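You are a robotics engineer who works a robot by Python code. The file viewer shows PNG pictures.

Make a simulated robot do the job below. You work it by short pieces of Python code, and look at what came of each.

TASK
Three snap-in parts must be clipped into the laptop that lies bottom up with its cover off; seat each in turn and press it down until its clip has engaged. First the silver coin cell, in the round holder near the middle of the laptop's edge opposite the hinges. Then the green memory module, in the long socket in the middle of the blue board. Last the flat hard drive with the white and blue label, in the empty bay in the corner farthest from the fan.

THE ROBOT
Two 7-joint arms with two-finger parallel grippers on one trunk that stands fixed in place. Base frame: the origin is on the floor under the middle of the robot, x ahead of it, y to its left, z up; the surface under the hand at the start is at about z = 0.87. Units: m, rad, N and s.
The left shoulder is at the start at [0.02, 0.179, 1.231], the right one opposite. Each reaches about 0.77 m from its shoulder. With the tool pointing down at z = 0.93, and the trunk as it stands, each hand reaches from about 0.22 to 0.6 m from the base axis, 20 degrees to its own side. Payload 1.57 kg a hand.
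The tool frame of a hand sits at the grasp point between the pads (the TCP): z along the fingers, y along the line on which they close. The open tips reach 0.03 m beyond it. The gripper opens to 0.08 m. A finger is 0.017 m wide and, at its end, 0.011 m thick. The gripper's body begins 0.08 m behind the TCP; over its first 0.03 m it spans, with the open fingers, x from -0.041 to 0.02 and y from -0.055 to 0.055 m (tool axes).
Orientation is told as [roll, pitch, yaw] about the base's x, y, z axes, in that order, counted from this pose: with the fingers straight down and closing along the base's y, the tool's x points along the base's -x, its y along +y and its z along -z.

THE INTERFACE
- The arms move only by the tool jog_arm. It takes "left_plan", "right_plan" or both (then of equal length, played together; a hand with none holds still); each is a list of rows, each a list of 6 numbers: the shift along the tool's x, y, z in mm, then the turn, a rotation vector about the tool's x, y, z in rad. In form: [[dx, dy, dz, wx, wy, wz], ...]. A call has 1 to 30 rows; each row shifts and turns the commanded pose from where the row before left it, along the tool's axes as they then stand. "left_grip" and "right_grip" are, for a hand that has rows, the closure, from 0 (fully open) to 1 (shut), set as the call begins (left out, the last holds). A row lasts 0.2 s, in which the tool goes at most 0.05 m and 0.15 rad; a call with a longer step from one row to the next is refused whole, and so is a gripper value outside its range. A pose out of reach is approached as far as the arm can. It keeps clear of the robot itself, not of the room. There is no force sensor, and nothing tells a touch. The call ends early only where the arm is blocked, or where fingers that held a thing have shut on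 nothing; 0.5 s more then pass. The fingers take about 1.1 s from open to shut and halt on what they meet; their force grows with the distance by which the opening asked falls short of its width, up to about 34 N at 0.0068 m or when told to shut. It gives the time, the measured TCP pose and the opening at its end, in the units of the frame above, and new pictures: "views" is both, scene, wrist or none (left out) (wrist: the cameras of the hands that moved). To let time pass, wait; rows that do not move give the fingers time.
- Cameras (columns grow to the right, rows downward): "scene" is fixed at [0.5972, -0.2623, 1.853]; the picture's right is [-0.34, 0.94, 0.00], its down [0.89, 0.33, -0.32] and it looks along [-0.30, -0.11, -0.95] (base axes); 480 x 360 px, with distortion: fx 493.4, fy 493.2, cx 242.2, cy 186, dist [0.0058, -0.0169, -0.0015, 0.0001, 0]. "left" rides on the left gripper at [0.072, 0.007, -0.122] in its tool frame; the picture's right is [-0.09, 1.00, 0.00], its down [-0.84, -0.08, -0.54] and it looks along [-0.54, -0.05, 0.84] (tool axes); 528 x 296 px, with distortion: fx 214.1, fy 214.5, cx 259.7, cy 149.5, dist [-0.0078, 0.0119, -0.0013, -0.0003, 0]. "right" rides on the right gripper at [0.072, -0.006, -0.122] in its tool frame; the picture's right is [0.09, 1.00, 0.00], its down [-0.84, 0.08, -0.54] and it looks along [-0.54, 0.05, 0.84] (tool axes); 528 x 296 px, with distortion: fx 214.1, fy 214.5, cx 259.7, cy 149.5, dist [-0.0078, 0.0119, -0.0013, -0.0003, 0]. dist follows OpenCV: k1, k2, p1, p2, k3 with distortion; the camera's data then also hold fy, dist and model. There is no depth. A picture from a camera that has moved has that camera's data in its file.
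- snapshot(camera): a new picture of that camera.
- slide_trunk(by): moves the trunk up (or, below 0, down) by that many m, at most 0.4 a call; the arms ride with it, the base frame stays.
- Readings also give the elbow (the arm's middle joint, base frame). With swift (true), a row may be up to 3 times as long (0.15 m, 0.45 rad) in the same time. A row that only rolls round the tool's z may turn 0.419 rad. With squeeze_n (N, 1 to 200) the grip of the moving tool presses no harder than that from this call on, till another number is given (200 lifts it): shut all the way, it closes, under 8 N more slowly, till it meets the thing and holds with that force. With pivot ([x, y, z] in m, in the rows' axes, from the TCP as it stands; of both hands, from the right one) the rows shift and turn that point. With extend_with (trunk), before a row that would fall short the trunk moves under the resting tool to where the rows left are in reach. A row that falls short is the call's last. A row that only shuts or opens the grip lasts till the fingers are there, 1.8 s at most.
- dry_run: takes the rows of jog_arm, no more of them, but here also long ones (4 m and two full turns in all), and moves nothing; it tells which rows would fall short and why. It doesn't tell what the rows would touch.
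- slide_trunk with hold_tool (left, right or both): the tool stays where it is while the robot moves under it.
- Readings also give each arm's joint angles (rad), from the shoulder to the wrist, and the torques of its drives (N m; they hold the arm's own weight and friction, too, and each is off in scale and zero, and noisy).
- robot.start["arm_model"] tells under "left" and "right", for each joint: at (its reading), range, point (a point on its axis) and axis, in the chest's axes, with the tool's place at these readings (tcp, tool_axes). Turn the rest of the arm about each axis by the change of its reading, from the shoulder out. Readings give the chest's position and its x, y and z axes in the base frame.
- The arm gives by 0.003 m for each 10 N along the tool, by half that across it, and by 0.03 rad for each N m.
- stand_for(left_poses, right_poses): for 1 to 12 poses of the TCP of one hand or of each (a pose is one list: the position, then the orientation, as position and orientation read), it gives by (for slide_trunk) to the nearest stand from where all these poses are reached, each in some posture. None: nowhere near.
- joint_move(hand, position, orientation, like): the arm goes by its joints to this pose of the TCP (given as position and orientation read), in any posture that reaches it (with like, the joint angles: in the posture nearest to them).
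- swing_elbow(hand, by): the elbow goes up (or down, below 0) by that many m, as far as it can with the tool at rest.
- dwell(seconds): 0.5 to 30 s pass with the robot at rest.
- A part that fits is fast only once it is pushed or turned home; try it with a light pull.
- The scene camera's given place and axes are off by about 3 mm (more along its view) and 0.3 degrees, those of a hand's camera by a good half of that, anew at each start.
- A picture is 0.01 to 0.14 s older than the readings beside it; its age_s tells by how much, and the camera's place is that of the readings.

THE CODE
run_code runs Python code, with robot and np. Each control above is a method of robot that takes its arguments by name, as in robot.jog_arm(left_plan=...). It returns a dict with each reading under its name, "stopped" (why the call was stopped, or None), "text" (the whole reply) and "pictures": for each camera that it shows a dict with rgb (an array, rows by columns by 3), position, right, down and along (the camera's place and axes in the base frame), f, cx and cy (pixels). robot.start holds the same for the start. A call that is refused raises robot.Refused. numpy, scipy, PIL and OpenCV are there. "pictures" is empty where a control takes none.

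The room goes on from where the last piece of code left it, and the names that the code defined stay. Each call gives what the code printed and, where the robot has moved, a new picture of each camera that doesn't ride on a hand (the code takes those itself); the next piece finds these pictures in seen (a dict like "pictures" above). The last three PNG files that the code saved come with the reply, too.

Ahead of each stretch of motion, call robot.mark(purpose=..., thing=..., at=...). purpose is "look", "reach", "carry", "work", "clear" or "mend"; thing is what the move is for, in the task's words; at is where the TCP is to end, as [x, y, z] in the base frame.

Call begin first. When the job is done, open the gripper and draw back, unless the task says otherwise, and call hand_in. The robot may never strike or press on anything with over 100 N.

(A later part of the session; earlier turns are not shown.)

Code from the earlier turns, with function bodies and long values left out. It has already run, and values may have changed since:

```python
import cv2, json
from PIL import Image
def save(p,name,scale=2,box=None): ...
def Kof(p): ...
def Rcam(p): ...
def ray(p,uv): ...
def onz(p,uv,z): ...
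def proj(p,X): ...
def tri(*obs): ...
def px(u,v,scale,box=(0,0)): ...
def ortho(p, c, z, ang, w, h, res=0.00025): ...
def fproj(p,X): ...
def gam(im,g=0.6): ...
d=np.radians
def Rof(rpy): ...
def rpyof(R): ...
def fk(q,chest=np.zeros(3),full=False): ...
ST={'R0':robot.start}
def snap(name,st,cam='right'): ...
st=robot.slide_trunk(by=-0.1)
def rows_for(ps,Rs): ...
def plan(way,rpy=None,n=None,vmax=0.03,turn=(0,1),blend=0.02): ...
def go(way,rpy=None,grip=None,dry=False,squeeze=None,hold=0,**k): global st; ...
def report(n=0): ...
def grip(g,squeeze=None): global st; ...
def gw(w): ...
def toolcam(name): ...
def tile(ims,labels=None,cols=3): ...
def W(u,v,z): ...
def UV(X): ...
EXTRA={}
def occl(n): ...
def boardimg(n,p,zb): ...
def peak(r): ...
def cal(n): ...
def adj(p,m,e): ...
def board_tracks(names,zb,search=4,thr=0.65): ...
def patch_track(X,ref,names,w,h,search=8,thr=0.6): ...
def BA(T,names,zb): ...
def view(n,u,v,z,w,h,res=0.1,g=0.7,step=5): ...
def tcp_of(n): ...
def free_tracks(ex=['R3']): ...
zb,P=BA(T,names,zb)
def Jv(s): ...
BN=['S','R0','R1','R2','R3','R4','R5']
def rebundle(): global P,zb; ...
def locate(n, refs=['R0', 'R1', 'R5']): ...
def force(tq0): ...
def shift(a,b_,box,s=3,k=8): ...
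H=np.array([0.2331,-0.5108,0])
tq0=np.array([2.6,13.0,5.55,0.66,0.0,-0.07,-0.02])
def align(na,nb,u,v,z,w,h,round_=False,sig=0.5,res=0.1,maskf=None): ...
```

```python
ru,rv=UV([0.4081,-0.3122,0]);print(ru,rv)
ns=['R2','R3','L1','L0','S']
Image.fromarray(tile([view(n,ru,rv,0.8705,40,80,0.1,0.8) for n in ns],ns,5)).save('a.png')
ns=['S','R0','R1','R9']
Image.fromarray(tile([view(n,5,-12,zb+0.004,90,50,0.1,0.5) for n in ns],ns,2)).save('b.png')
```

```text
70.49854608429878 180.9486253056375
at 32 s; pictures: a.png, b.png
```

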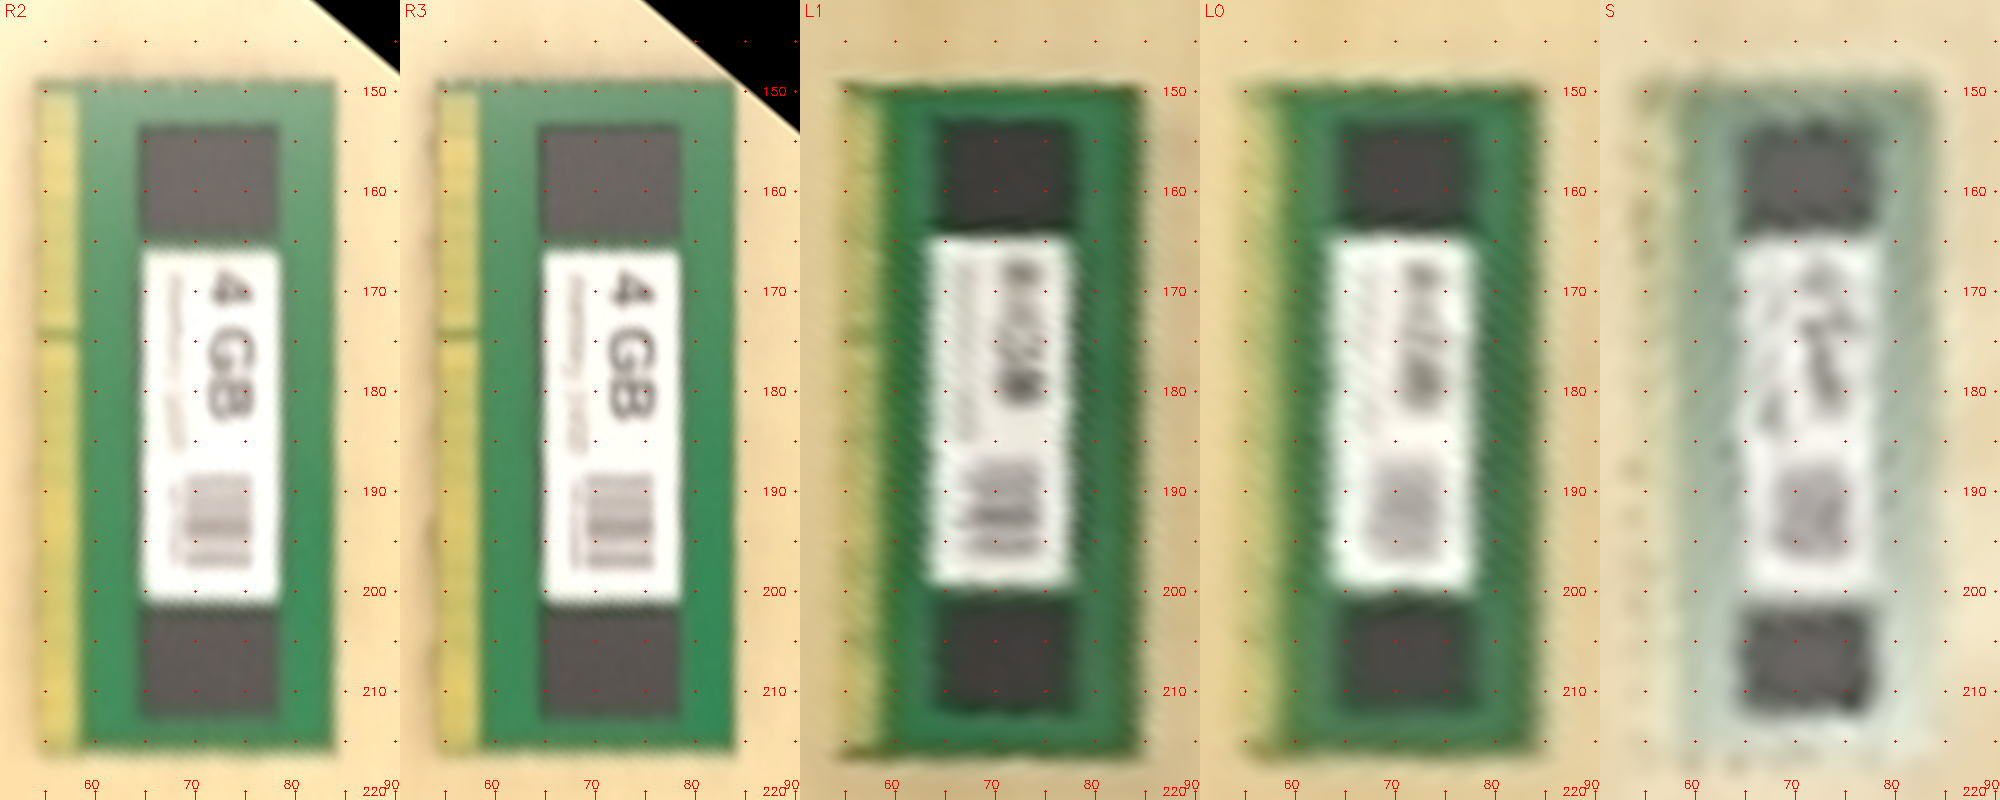

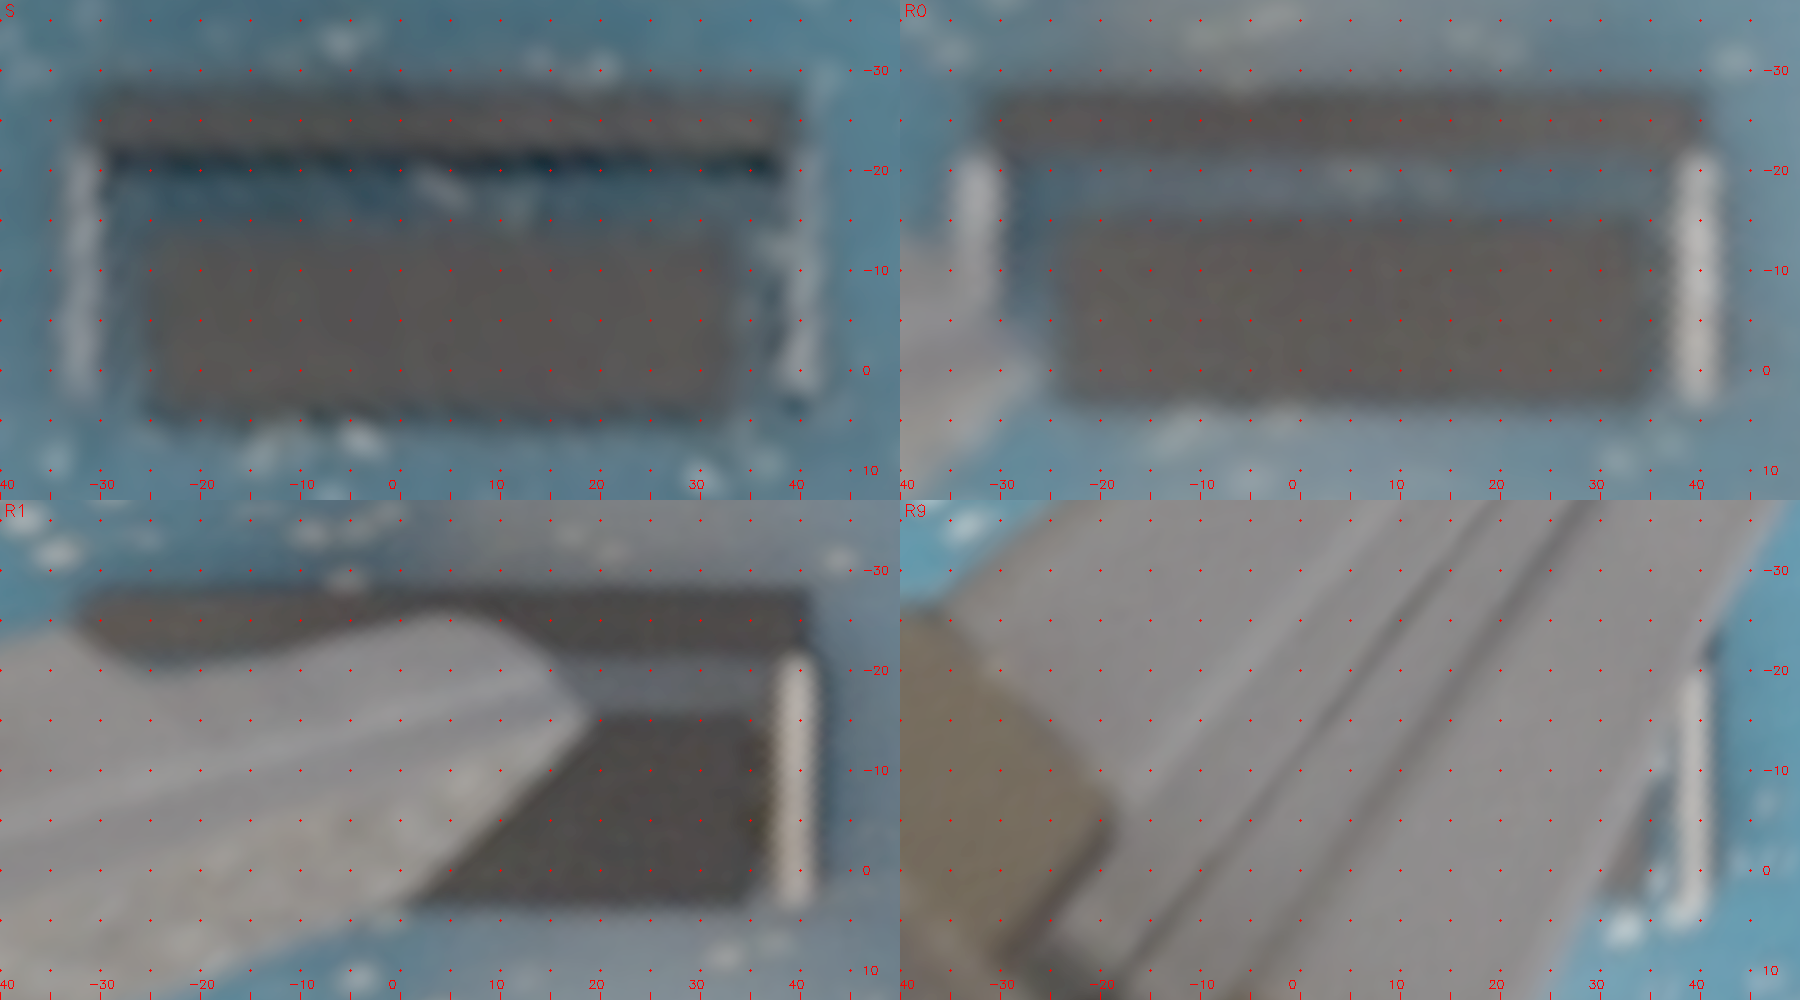

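```python
G=W(84,182.5,0.9)
robot.mark(purpose='reach',thing='green memory module',at=list(G))
way=[[H[0],H[1],0.955],W(52,20,0.958)]
print(go(way,rpy=[0,0,d(45)],dry=True))
go(way,rpy=[0,0,d(45)],grip=0,turn=(0.1,1))
R17=snap('R17',st);save(R17,'r.png',3)
BN+=['R9','R17'];rebundle()
Image.fromarray(view('R17',5,-12,zb+0.004,100,55,0.06,0.5)).save('b.png')
```

```text
every row is in reach
t 34.5 rows 11 stopped None cmd [ 0.3074 -0.4391  0.958 ] pos [0.3072, -0.4409, 0.958] err mm [-0.2 -1.8  0. ] rpy [0.0, 0.003, 0.789] gap 0.0797 
   tq [5.25, 13.12, 5.64, -0.03, 0.12, -0.08, 0.01] q [-0.717, 1.541, 0.86, 1.813, 1.583, -1.716, -0.565] chest [0.0001, 0.0005, 1.1309]
S 65 rms 0.10 [-0.   0.   0.   0.1 -0.1 -0.1]
R0 47 rms 0.06 [ 0.3 -0.2  0.5 -0.3 -0.5 -0.1]
R1 41 rms 0.04 [ 0.2 -1.1 -0.  -0.6 -0.1  0. ]
R2 10 rms 0.06 [-0.7  0.5  0.4  0.2  0.1  0.6]
R3 9 rms 0.04 [-0.4 -0.3 -0.   0.1  0.2 -0.7]
R4 8 rms 0.03 [ 0.9  0.  -0.7  0.  -0.2  0.2]
R5 12 rms 0.07 [ 0.1 -0.   0.6  0.4 -0.  -0.8]
R9 20 rms 0.05 [-0.3  1.2 -0.6  0.3  0.2  0.7]
R17 30 rms 0.05 [-0.1 -0.1 -0.2 -0.   0.1  0. ]
L0 7 rms 0.05 [ 0.2  0.3 -0.3  0.5 -0.1  0.2]
L1 7 rms 0.05 [-0.  -0.2  0.3 -0.4  0.1  0.1]
zb 0.8860285091750155 +- 0.0010460916348143082 tip [0.0077 0.0007] {'R': array([-2.1, -0.6, -1. , -3.4,  1. ,  0.7]), 'L': array([ 0.6,  1.4,  1.1, -0.5,  2.9, -2.7]), 'S': array([ 0.7, -0.8, -0.8, -3.9,  3.6,  1.4])}
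at 35 s; pictures: scene, r.png, b.png
```

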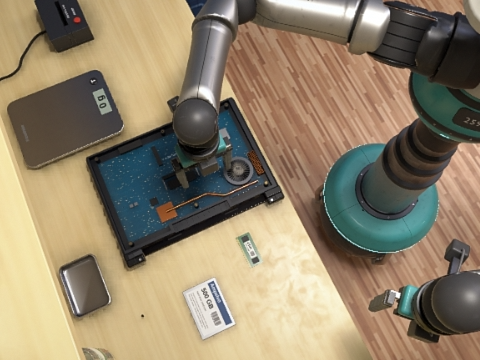

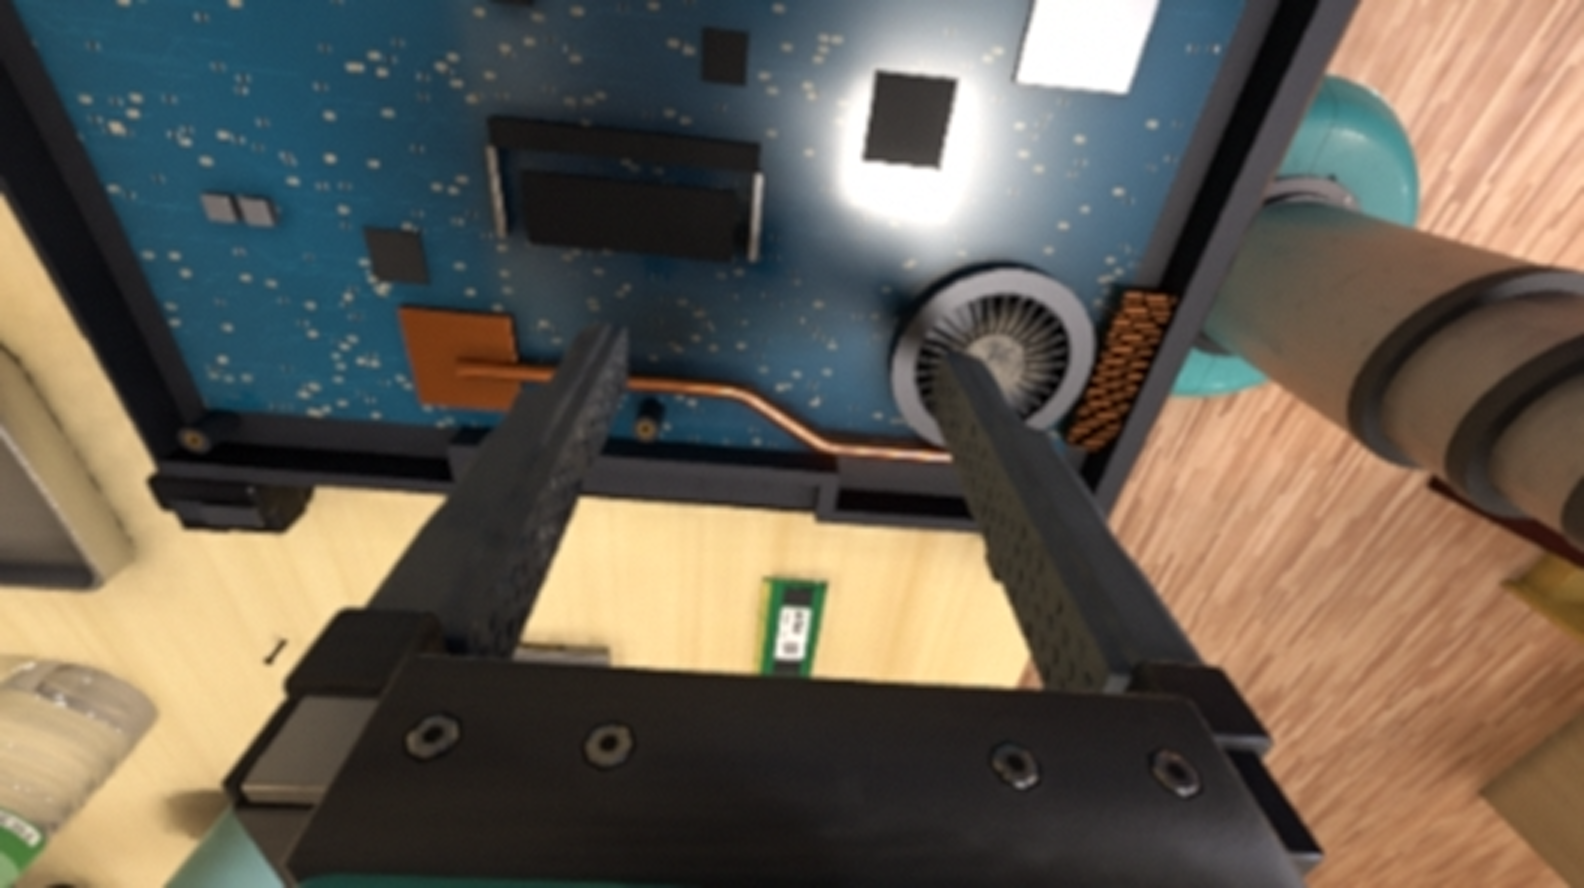

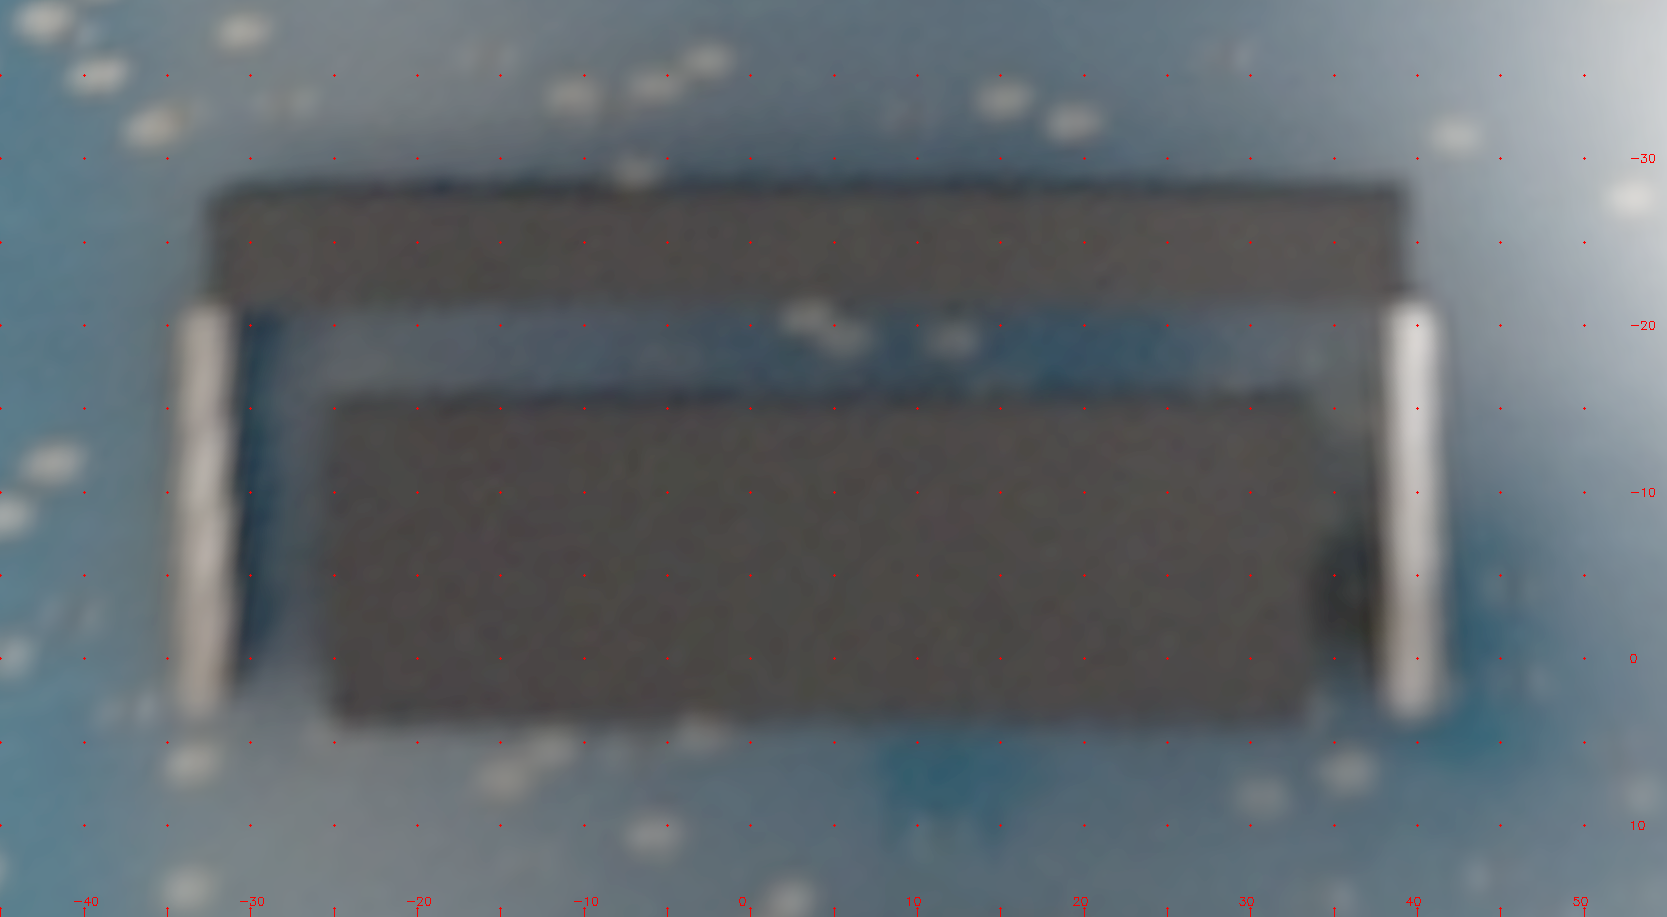

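```python
G=W(86,182.5,0.9)
robot.mark(purpose='reach',thing='green memory module',at=list(G))
way=[W(86,182.5,0.958),W(86,182.5,0.920)]
print(go(way,rpy=[0,0,d(135)],dry=True,n=19))
go(way,rpy=[0,0,d(135)],n=19,blend=0.03)
R18=snap('R18',st);save(R18,'r.png',3)
```

```text
every row is in reach
t 38.7 rows 19 stopped None cmd [ 0.3982 -0.3001  0.92  ] pos [0.3977, -0.3009, 0.9188] err mm [-0.5 -0.8 -1.2] rpy [-0.002, -0.001, 2.353] gap 0.0797 
   tq [9.21, 7.49, 5.55, -1.1, 0.06, -0.15, 0.0] q [-0.894, 2.154, 0.642, 1.778, 1.873, -1.183, -1.789] chest [-0.0002, 0.0001, 1.1298]
at 39 s; pictures: scene, r.png
```

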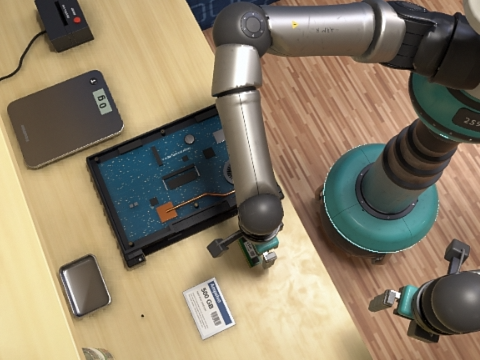

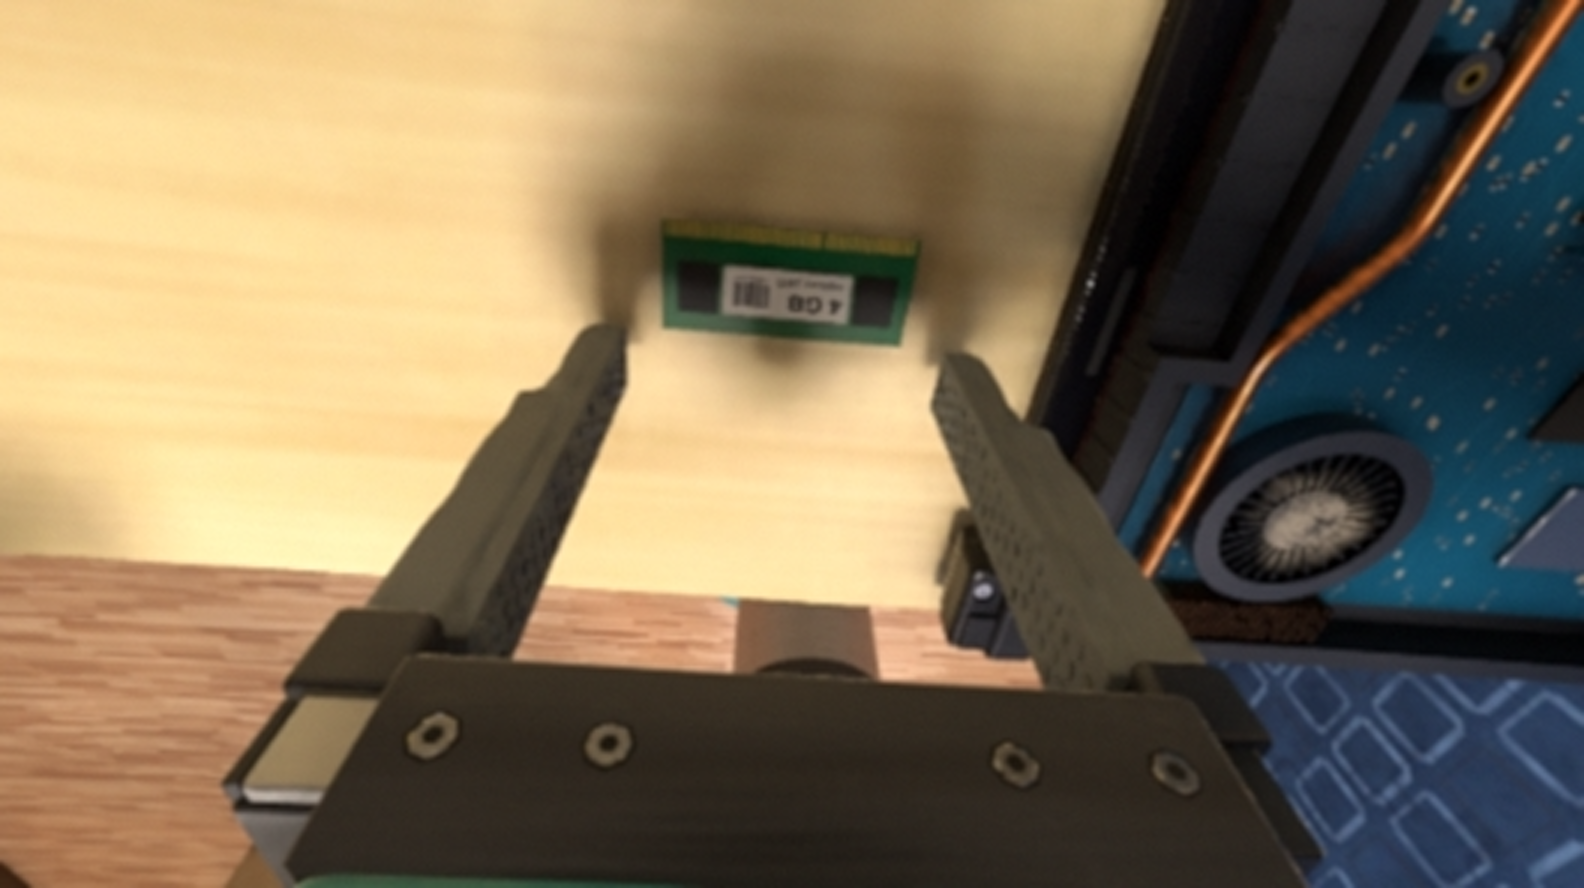

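```python
BN+=['R18'];FT=free_tracks(['R3','R4','R18']);print([list(f[1]) for f in FT])
rebundle();print(P[-7:])
for n in BN[1:]:
    p_,R_=tcp_of(n);print(n,p_,UV(p_+R_[:,2]*.03),rpyof(R_),ST[n]['right_position'])
zr=P[-6,2]-0.0013
ns=['R18','R3','L1']
Image.fromarray(tile([view(n,70,182,zr,50,80,0.08,0.8) for n in ns],ns,3)).save('a.png')
```

```text
[['R2', 'S', 'L0', 'L1', 'R3', 'R4', 'R18'], ['R2', 'S', 'L0', 'L1', 'R3', 'R4', 'R18'], ['R2', 'S', 'L0', 'L1', 'R3', 'R4', 'R18'], ['R2', 'S', 'L0', 'L1', 'R0', 'R3'], ['L1', 'S', 'L0', 'R0'], ['L1', 'S', 'L0', 'R0'], ['L1', 'L0', 'R0']]
S 65 rms 0.10 [-0.   0.   0.   0.1 -0.1 -0.1]
R0 47 rms 0.06 [ 0.3 -0.2  0.6 -0.3 -0.4 -0.1]
R1 42 rms 0.05 [ 0.1 -1.1  0.  -0.5 -0.1  0.1]
R2 10 rms 0.06 [-0.7  0.6  0.5  0.3  0.1  0.6]
R3 9 rms 0.04 [-0.4 -0.2  0.   0.1  0.2 -0.7]
R4 8 rms 0.03 [ 0.9  0.1 -0.6  0.  -0.3  0.3]
R5 12 rms 0.07 [ 0.   0.   0.6  0.5  0.  -0.8]
R9 20 rms 0.05 [-0.4  1.2 -0.6  0.3  0.2  0.7]
R17 31 rms 0.05 [-0.   0.1 -0.2  0.1  0.1  0.1]
R18 7 rms 0.11 [-0.  -0.6 -0.3 -0.2  0.   0.1]
L0 7 rms 0.05 [ 0.2  0.3 -0.3  0.5 -0.1  0.2]
L1 7 rms 0.06 [-0.  -0.2  0.3 -0.4  0.1  0.1]
zb 0.8863266058780588 +- 0.0007438988566932552 tip [0.0078 0.0008] {'R': array([-1.9, -0.7, -1.5, -3.9,  1.2,  0.8]), 'L': array([ 0.9,  1.4,  0.6, -0.5,  3. , -2.8]), 'S': array([ 1.1, -0.8, -1.5, -3.7,  3.5,  1.5])}
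[[ 0.3941 -0.326   0.8719]
 [ 0.4082 -0.3119  0.8721]
 [ 0.4224 -0.2977  0.8719]
 [ 0.5294 -0.3749  0.8759]
 [ 0.5098 -0.3549  0.8758]
 [ 0.5506 -0.3169  0.8754]
 [ 0.5704 -0.3364  0.8758]]
R0 [ 0.2815 -0.4307  1.0933] [76.2711  7.6701] [ 0.0005 -0.0011  0.0004] [0.2815, -0.4305, 1.0935]
R1 [ 0.2815 -0.4309  0.9951] [76.0104  7.51  ] [ 0.     -0.0018  0.0001] [0.281, -0.4299, 0.9945]
R2 [ 0.456  -0.3886  0.9244] [-17.3871 160.7753] [-0.0001  0.0004  0.0011] [0.4567, -0.3891, 0.9236]
R3 [ 0.4596 -0.3898  0.9005] [-20.9214 162.5385] [-0.0004 -0.0029  0.0009] [0.4609, -0.3906, 0.9002]
R4 [ 0.4599 -0.3892  0.9005] [-20.6358 163.1885] [ 0.0015 -0.0014  0.0005] [0.4603, -0.389, 0.8992]
R5 [ 0.2326 -0.5117  0.9298] [ 53.526  -84.1708] [-0.0001 -0.0004  0.0001] [0.232, -0.5107, 0.93]
R9 [ 0.234  -0.5111  0.9221] [ 52.8233 -82.7864] [-0.0024 -0.0042  0.0009] [0.2334, -0.5105, 0.9209]
R17 [ 0.3075 -0.4414  0.9581] [50.3724 18.4346] [0.0017 0.0006 0.79  ] [0.3072, -0.4409, 0.958]
R18 [ 0.3991 -0.301   0.9191] [ 84.782  182.5442] [-0.0017 -0.0003  2.3528] [0.3977, -0.3009, 0.9188]
at 39 s; pictures: a.png
```

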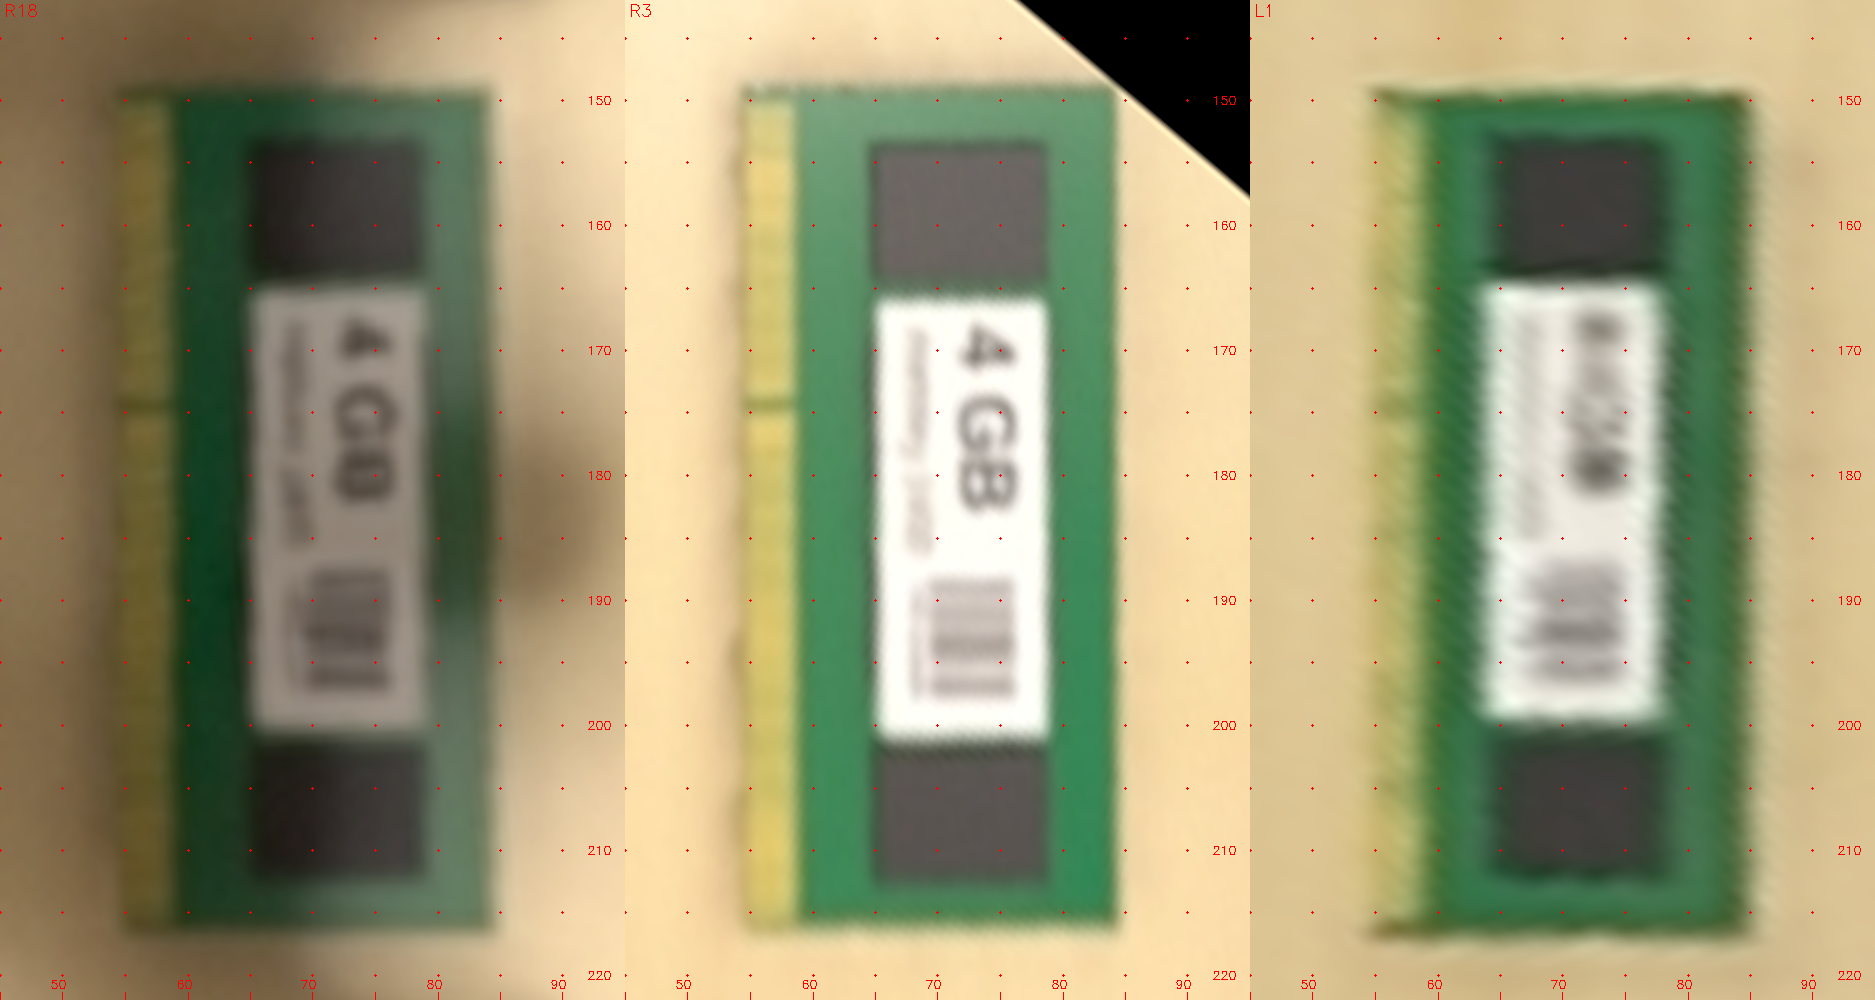

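```python
tq0=np.array(st['right_joint torques'])
go([W(87.2,182.7,0.9003)],n=5,grip=gw(0.076));force(tq0)
R19=snap('R19',st)
BN+=['R19'];FT=free_tracks(['R3','R4','R18','R19'])
import io,contextlib
def quiet(f,*a,**k):
    with contextlib.redirect_stdout(io.StringIO()): return f(*a,**k)
def where(n):
    p_,R_=tcp_of(n);print(n,p_,UV(p_+R_[:,2]*.0316),rpyof(R_));return p_,R_
quiet(rebundle);print(zb,P[-6]);where('R3');where('R18');where('R19')
save(R19,'r2.png',8,(180,60,350,160))
```

```text
t 40.1 rows 5 stopped None cmd [ 0.3975 -0.2992  0.9003] pos [0.3972, -0.2991, 0.9009] err mm [-0.3  0.1  0.6] rpy [-0.002, -0.001, 2.353] gap 0.0757 
   tq [8.17, 7.7, 5.16, -1.31, -0.04, 0.21, -0.05] q [-0.935, 2.161, 0.632, 1.782, 1.848, -1.134, -1.775] chest [-0.0004, 0.0002, 1.1299]
force on tip [-1.6 -0.4  3.5]
0.8862765062050189 [ 0.4083 -0.3123  0.8722]
R3 [ 0.4597 -0.3898  0.9005] [-20.8989 162.5941] [-0.0004 -0.0029  0.0009]
R18 [ 0.3991 -0.3008  0.9191] [ 84.9675 182.7115] [-0.0019 -0.0003  2.3531]
R19 [ 0.3981 -0.2997  0.9009] [ 86.416  182.7369] [-0.0019 -0.0004  2.354 ]
at 40 s; pictures: scene, r2.png
```

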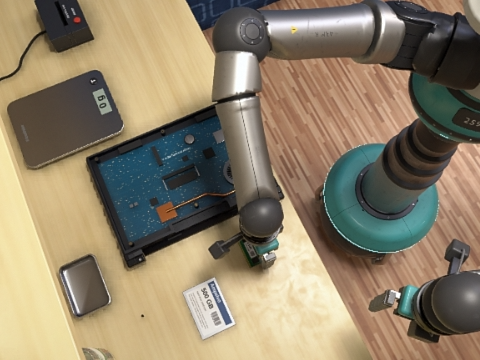

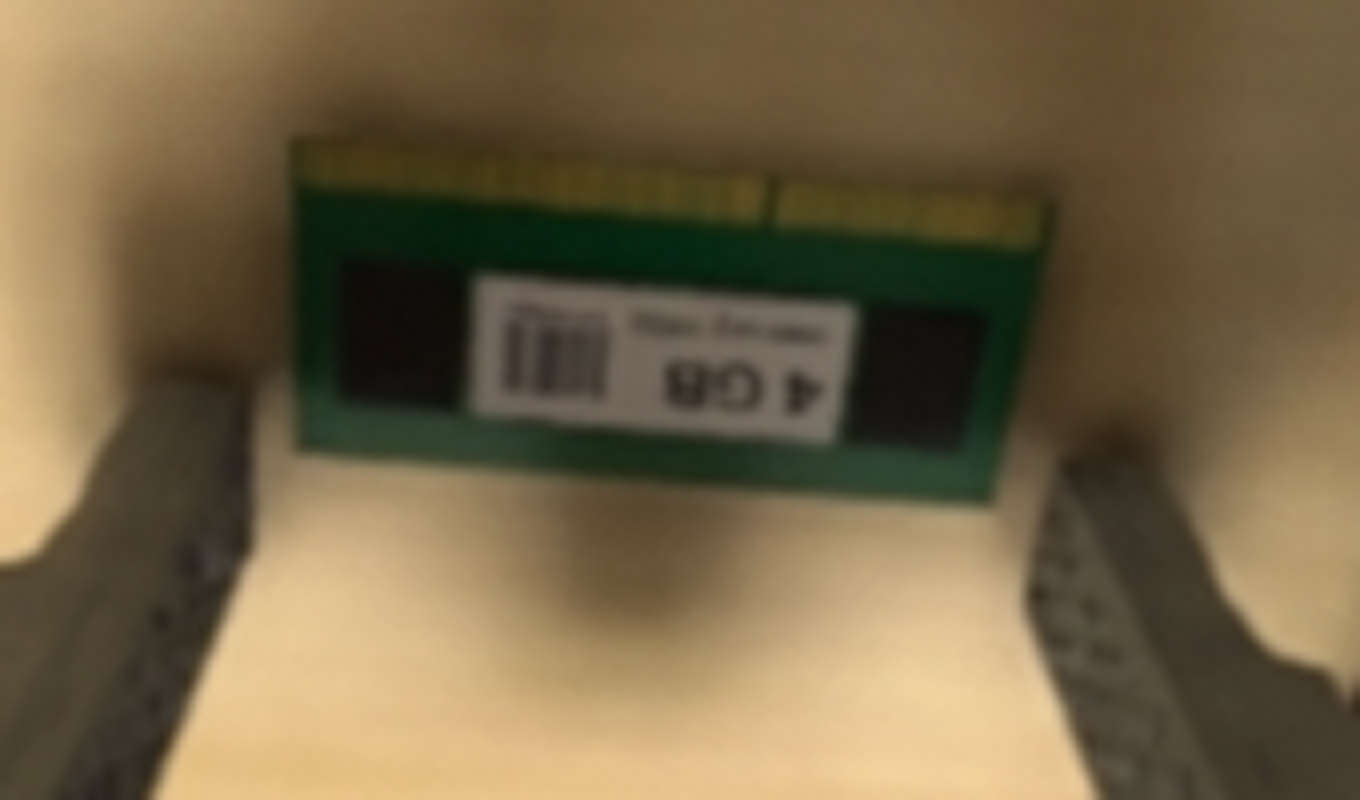

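```python
grip(1,squeeze=10)
R20=snap('R20',st);save(R20,'r1.png',8,(180,60,350,160))
if st['right_finger_gap']>0.063:
    robot.mark(purpose='carry',thing='green memory module',at=list(W(3.8,11.7,0.921)))
    go([W(87.2,182.7,0.922)],n=4)
    R21=snap('R21',st);save(R21,'r2.png',8,(180,60,350,160))
    print(shift(R19,R20,(238,92,290,117)),shift(R20,R21,(238,92,290,117)),shift(R20,R21,(268,82,285,93)))
    save(robot.snapshot(camera='left')['pictures']['left'],'l.png',10,(0,0,110,100))
```

```text
t 41.1 rows 1 stopped None cmd [ 0.3975 -0.2992  0.9003] pos [0.3973, -0.2991, 0.9009] err mm [-0.2  0.1  0.6] rpy [0.0, -0.001, 2.351] gap 0.067 
   tq [8.82, 7.26, 5.23, -1.07, 0.03, -0.06, -0.01] q [-0.937, 2.162, 0.632, 1.78, 1.85, -1.136, -1.775] chest [-0.0002, 0.0002, 1.1299]
t 42.2 rows 4 stopped None cmd [ 0.3975 -0.2992  0.922 ] pos [0.3981, -0.2971, 0.9202] err mm [ 0.6  2.1 -1.8] rpy [-0.002, -0.001, 2.351] gap 0.0669 
   tq [9.19, 6.79, 5.29, -1.15, -0.01, -0.13, 0.0] q [-0.887, 2.159, 0.642, 1.785, 1.876, -1.187, -1.78] chest [-0.0003, 0.0002, 1.1299]
(0.996, 0.65, 0.07) (0.999, -0.0, -0.0) (0.988, 0.01, 0.2)
at 42 s; pictures: scene, r1.png, r2.png, l.png
```

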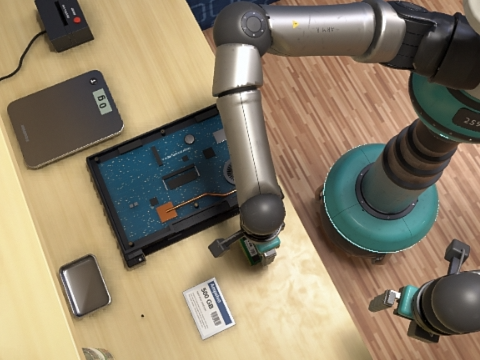

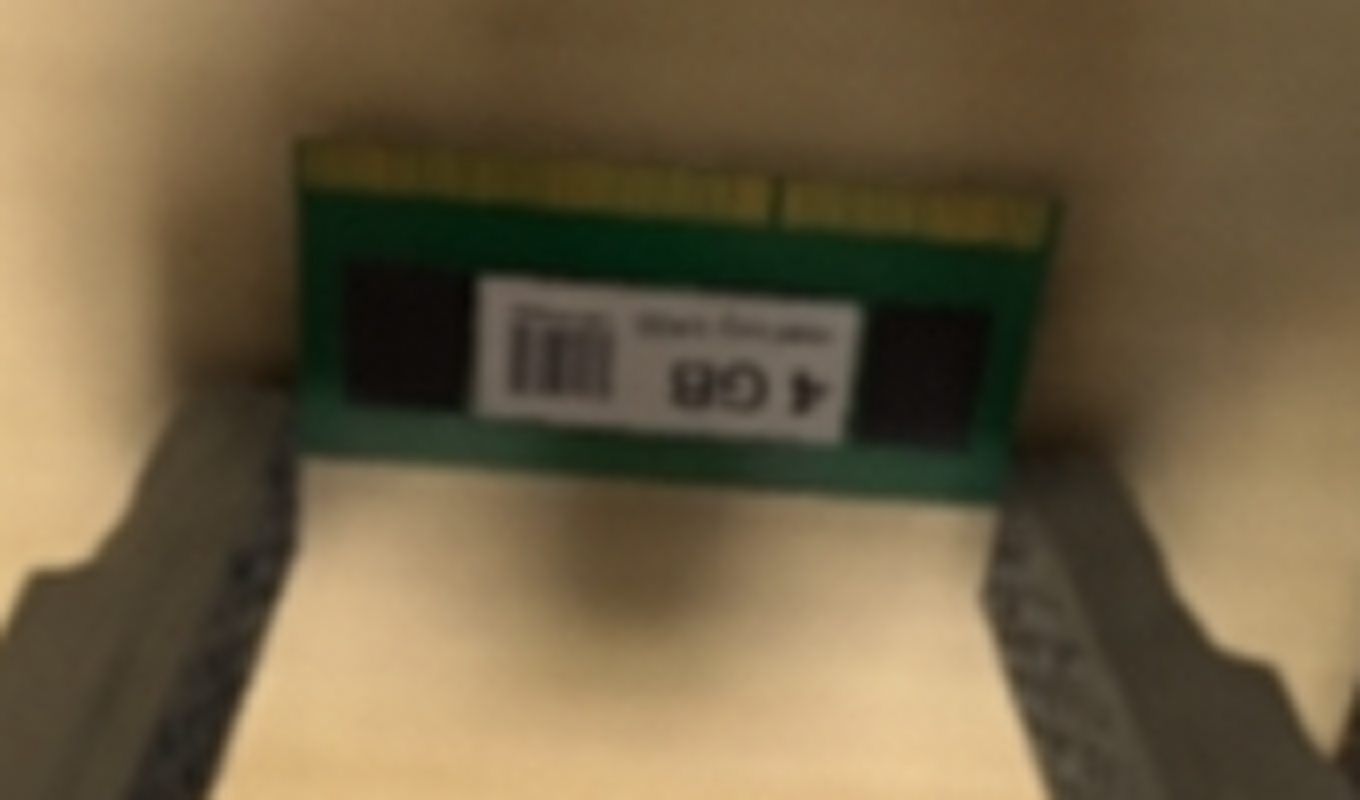

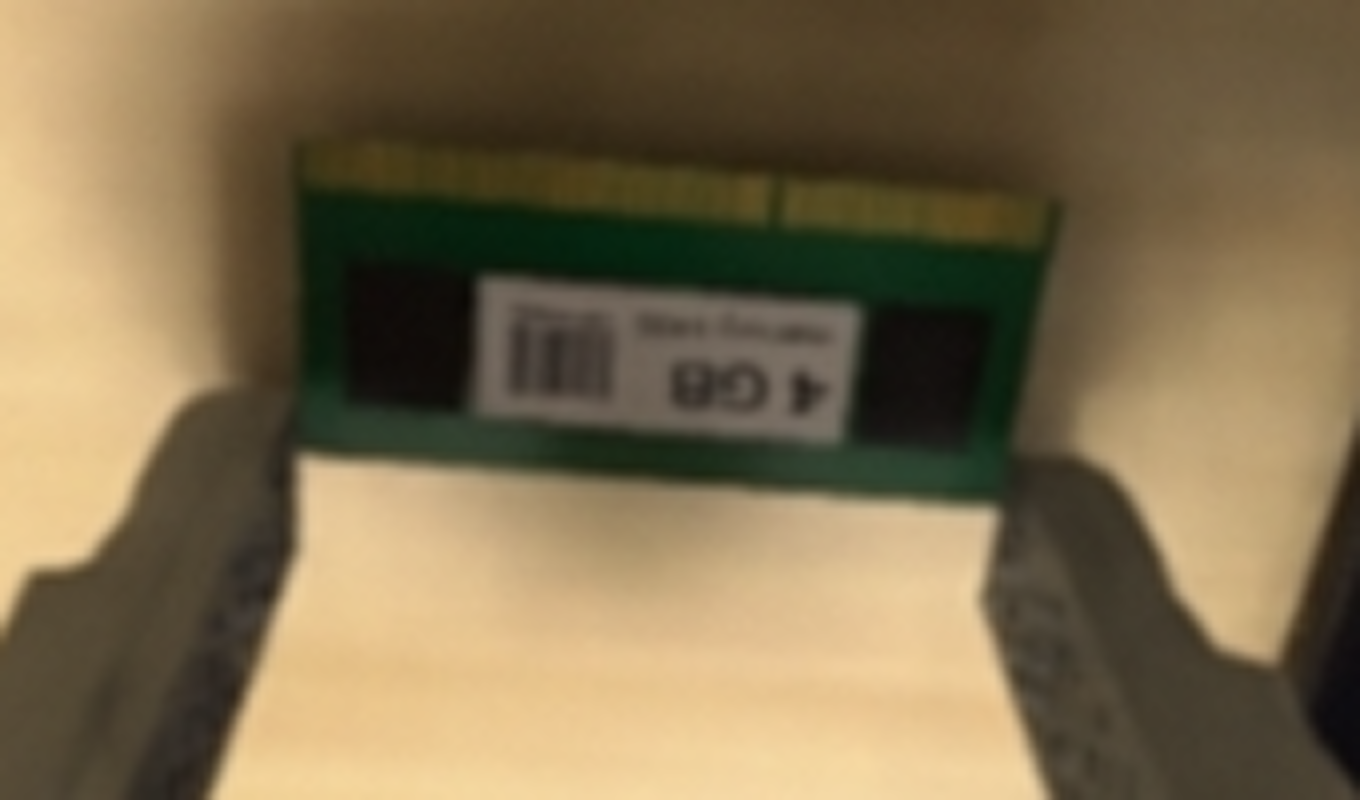

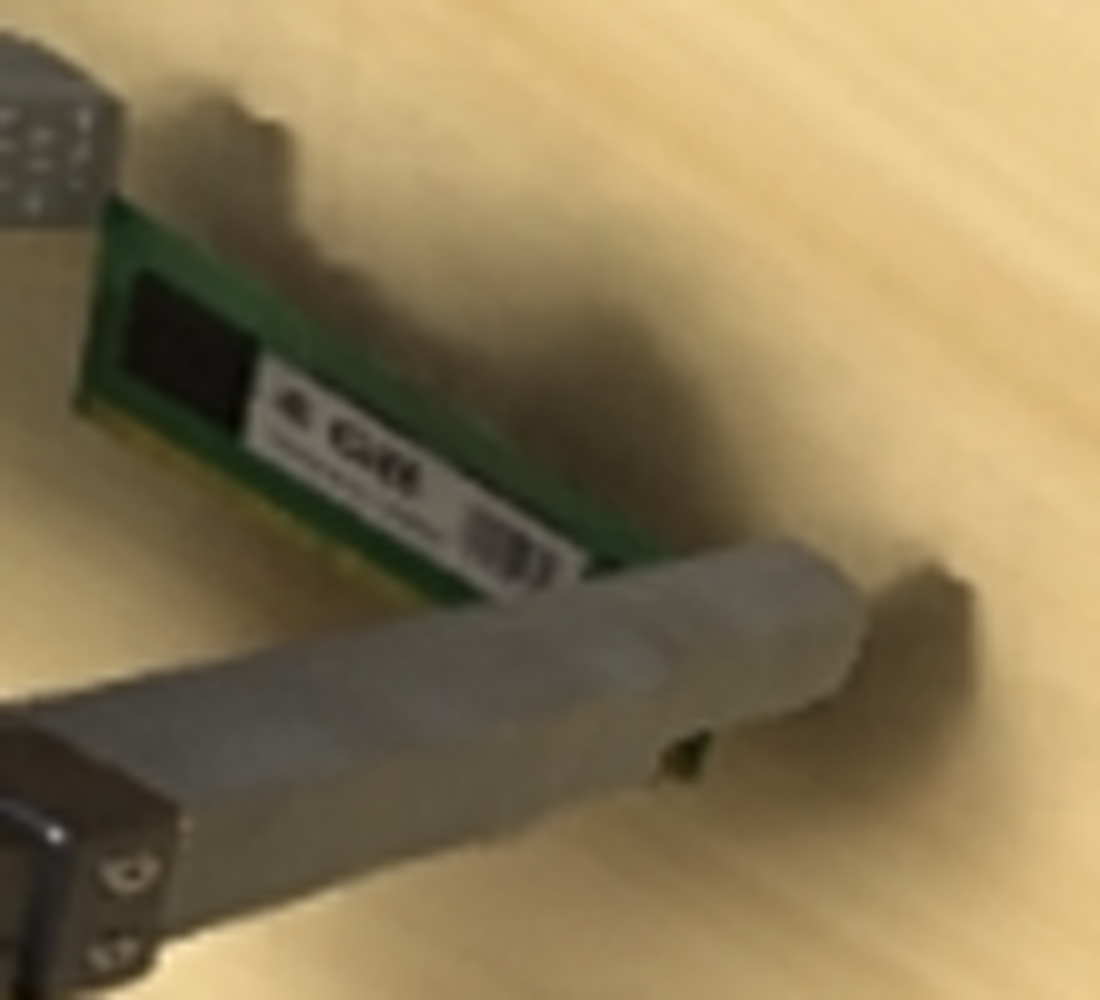

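```python
way=[W(87.2,182.7,0.962),W(3.8,11.7,0.962),W(3.8,11.7,0.929)]
print(go(way,rpy=[0,0,d(45)],dry=True,n=20,turn=(0,0.92)))
go(way,rpy=[0,0,d(45)],n=20,turn=(0,0.92),blend=0.03)
R22=snap('R22',st);save(R22,'r2.png',8,(180,50,350,160));print(shift(R20,R22,(238,92,290,117)))
RAMM=[[(212,72),(318,80),(310,127),(212,120)]]
EXTRA['R22']=RAMM;BN+=['R22'];quiet(rebundle);print(zb,P[-6]);p_,R_=where('R22')
dzr=where('R19')[0][2]-(P[-6,2]-0.0013);print(dzr)
Image.fromarray(tile([view('R22',4,-8,p_[2]-dzr,90,50,0.1,0.6),view('R22',4,-8,zb+0.005,90,50,0.1,0.6),view('R17',4,-8,zb+0.005,90,50,0.1,0.6),view('R1',4,-8,zb+0.005,90,50,0.1,0.6)],['ram plane','R22 socket plane','R17','R1'],2)).save('b.png')
```

```text
every row is in reach
t 46.7 rows 20 stopped None cmd [ 0.3356 -0.479   0.929 ] pos [0.3361, -0.4795, 0.9284] err mm [ 0.5 -0.5 -0.6] rpy [0.004, 0.001, 0.786] gap 0.0669 
   tq [6.41, 14.89, 5.77, -0.56, -0.12, -0.09, -0.05] q [-0.482, 1.719, 0.37, 1.573, 1.703, -1.459, -0.731] chest [-0.0002, 0.0003, 1.1318]
(0.906, 0.02, -0.08)
0.886467480312148 [ 0.4082 -0.3122  0.8724]
R22 [ 0.3358 -0.4799  0.9291] [ 3.1223 11.1651] [0.0031 0.0027 0.7886]
R19 [ 0.398  -0.2996  0.9009] [ 86.5636 182.7105] [-0.0019 -0.0004  2.3539]
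0.029850088775493333
at 47 s; pictures: scene, r2.png, b.png
```

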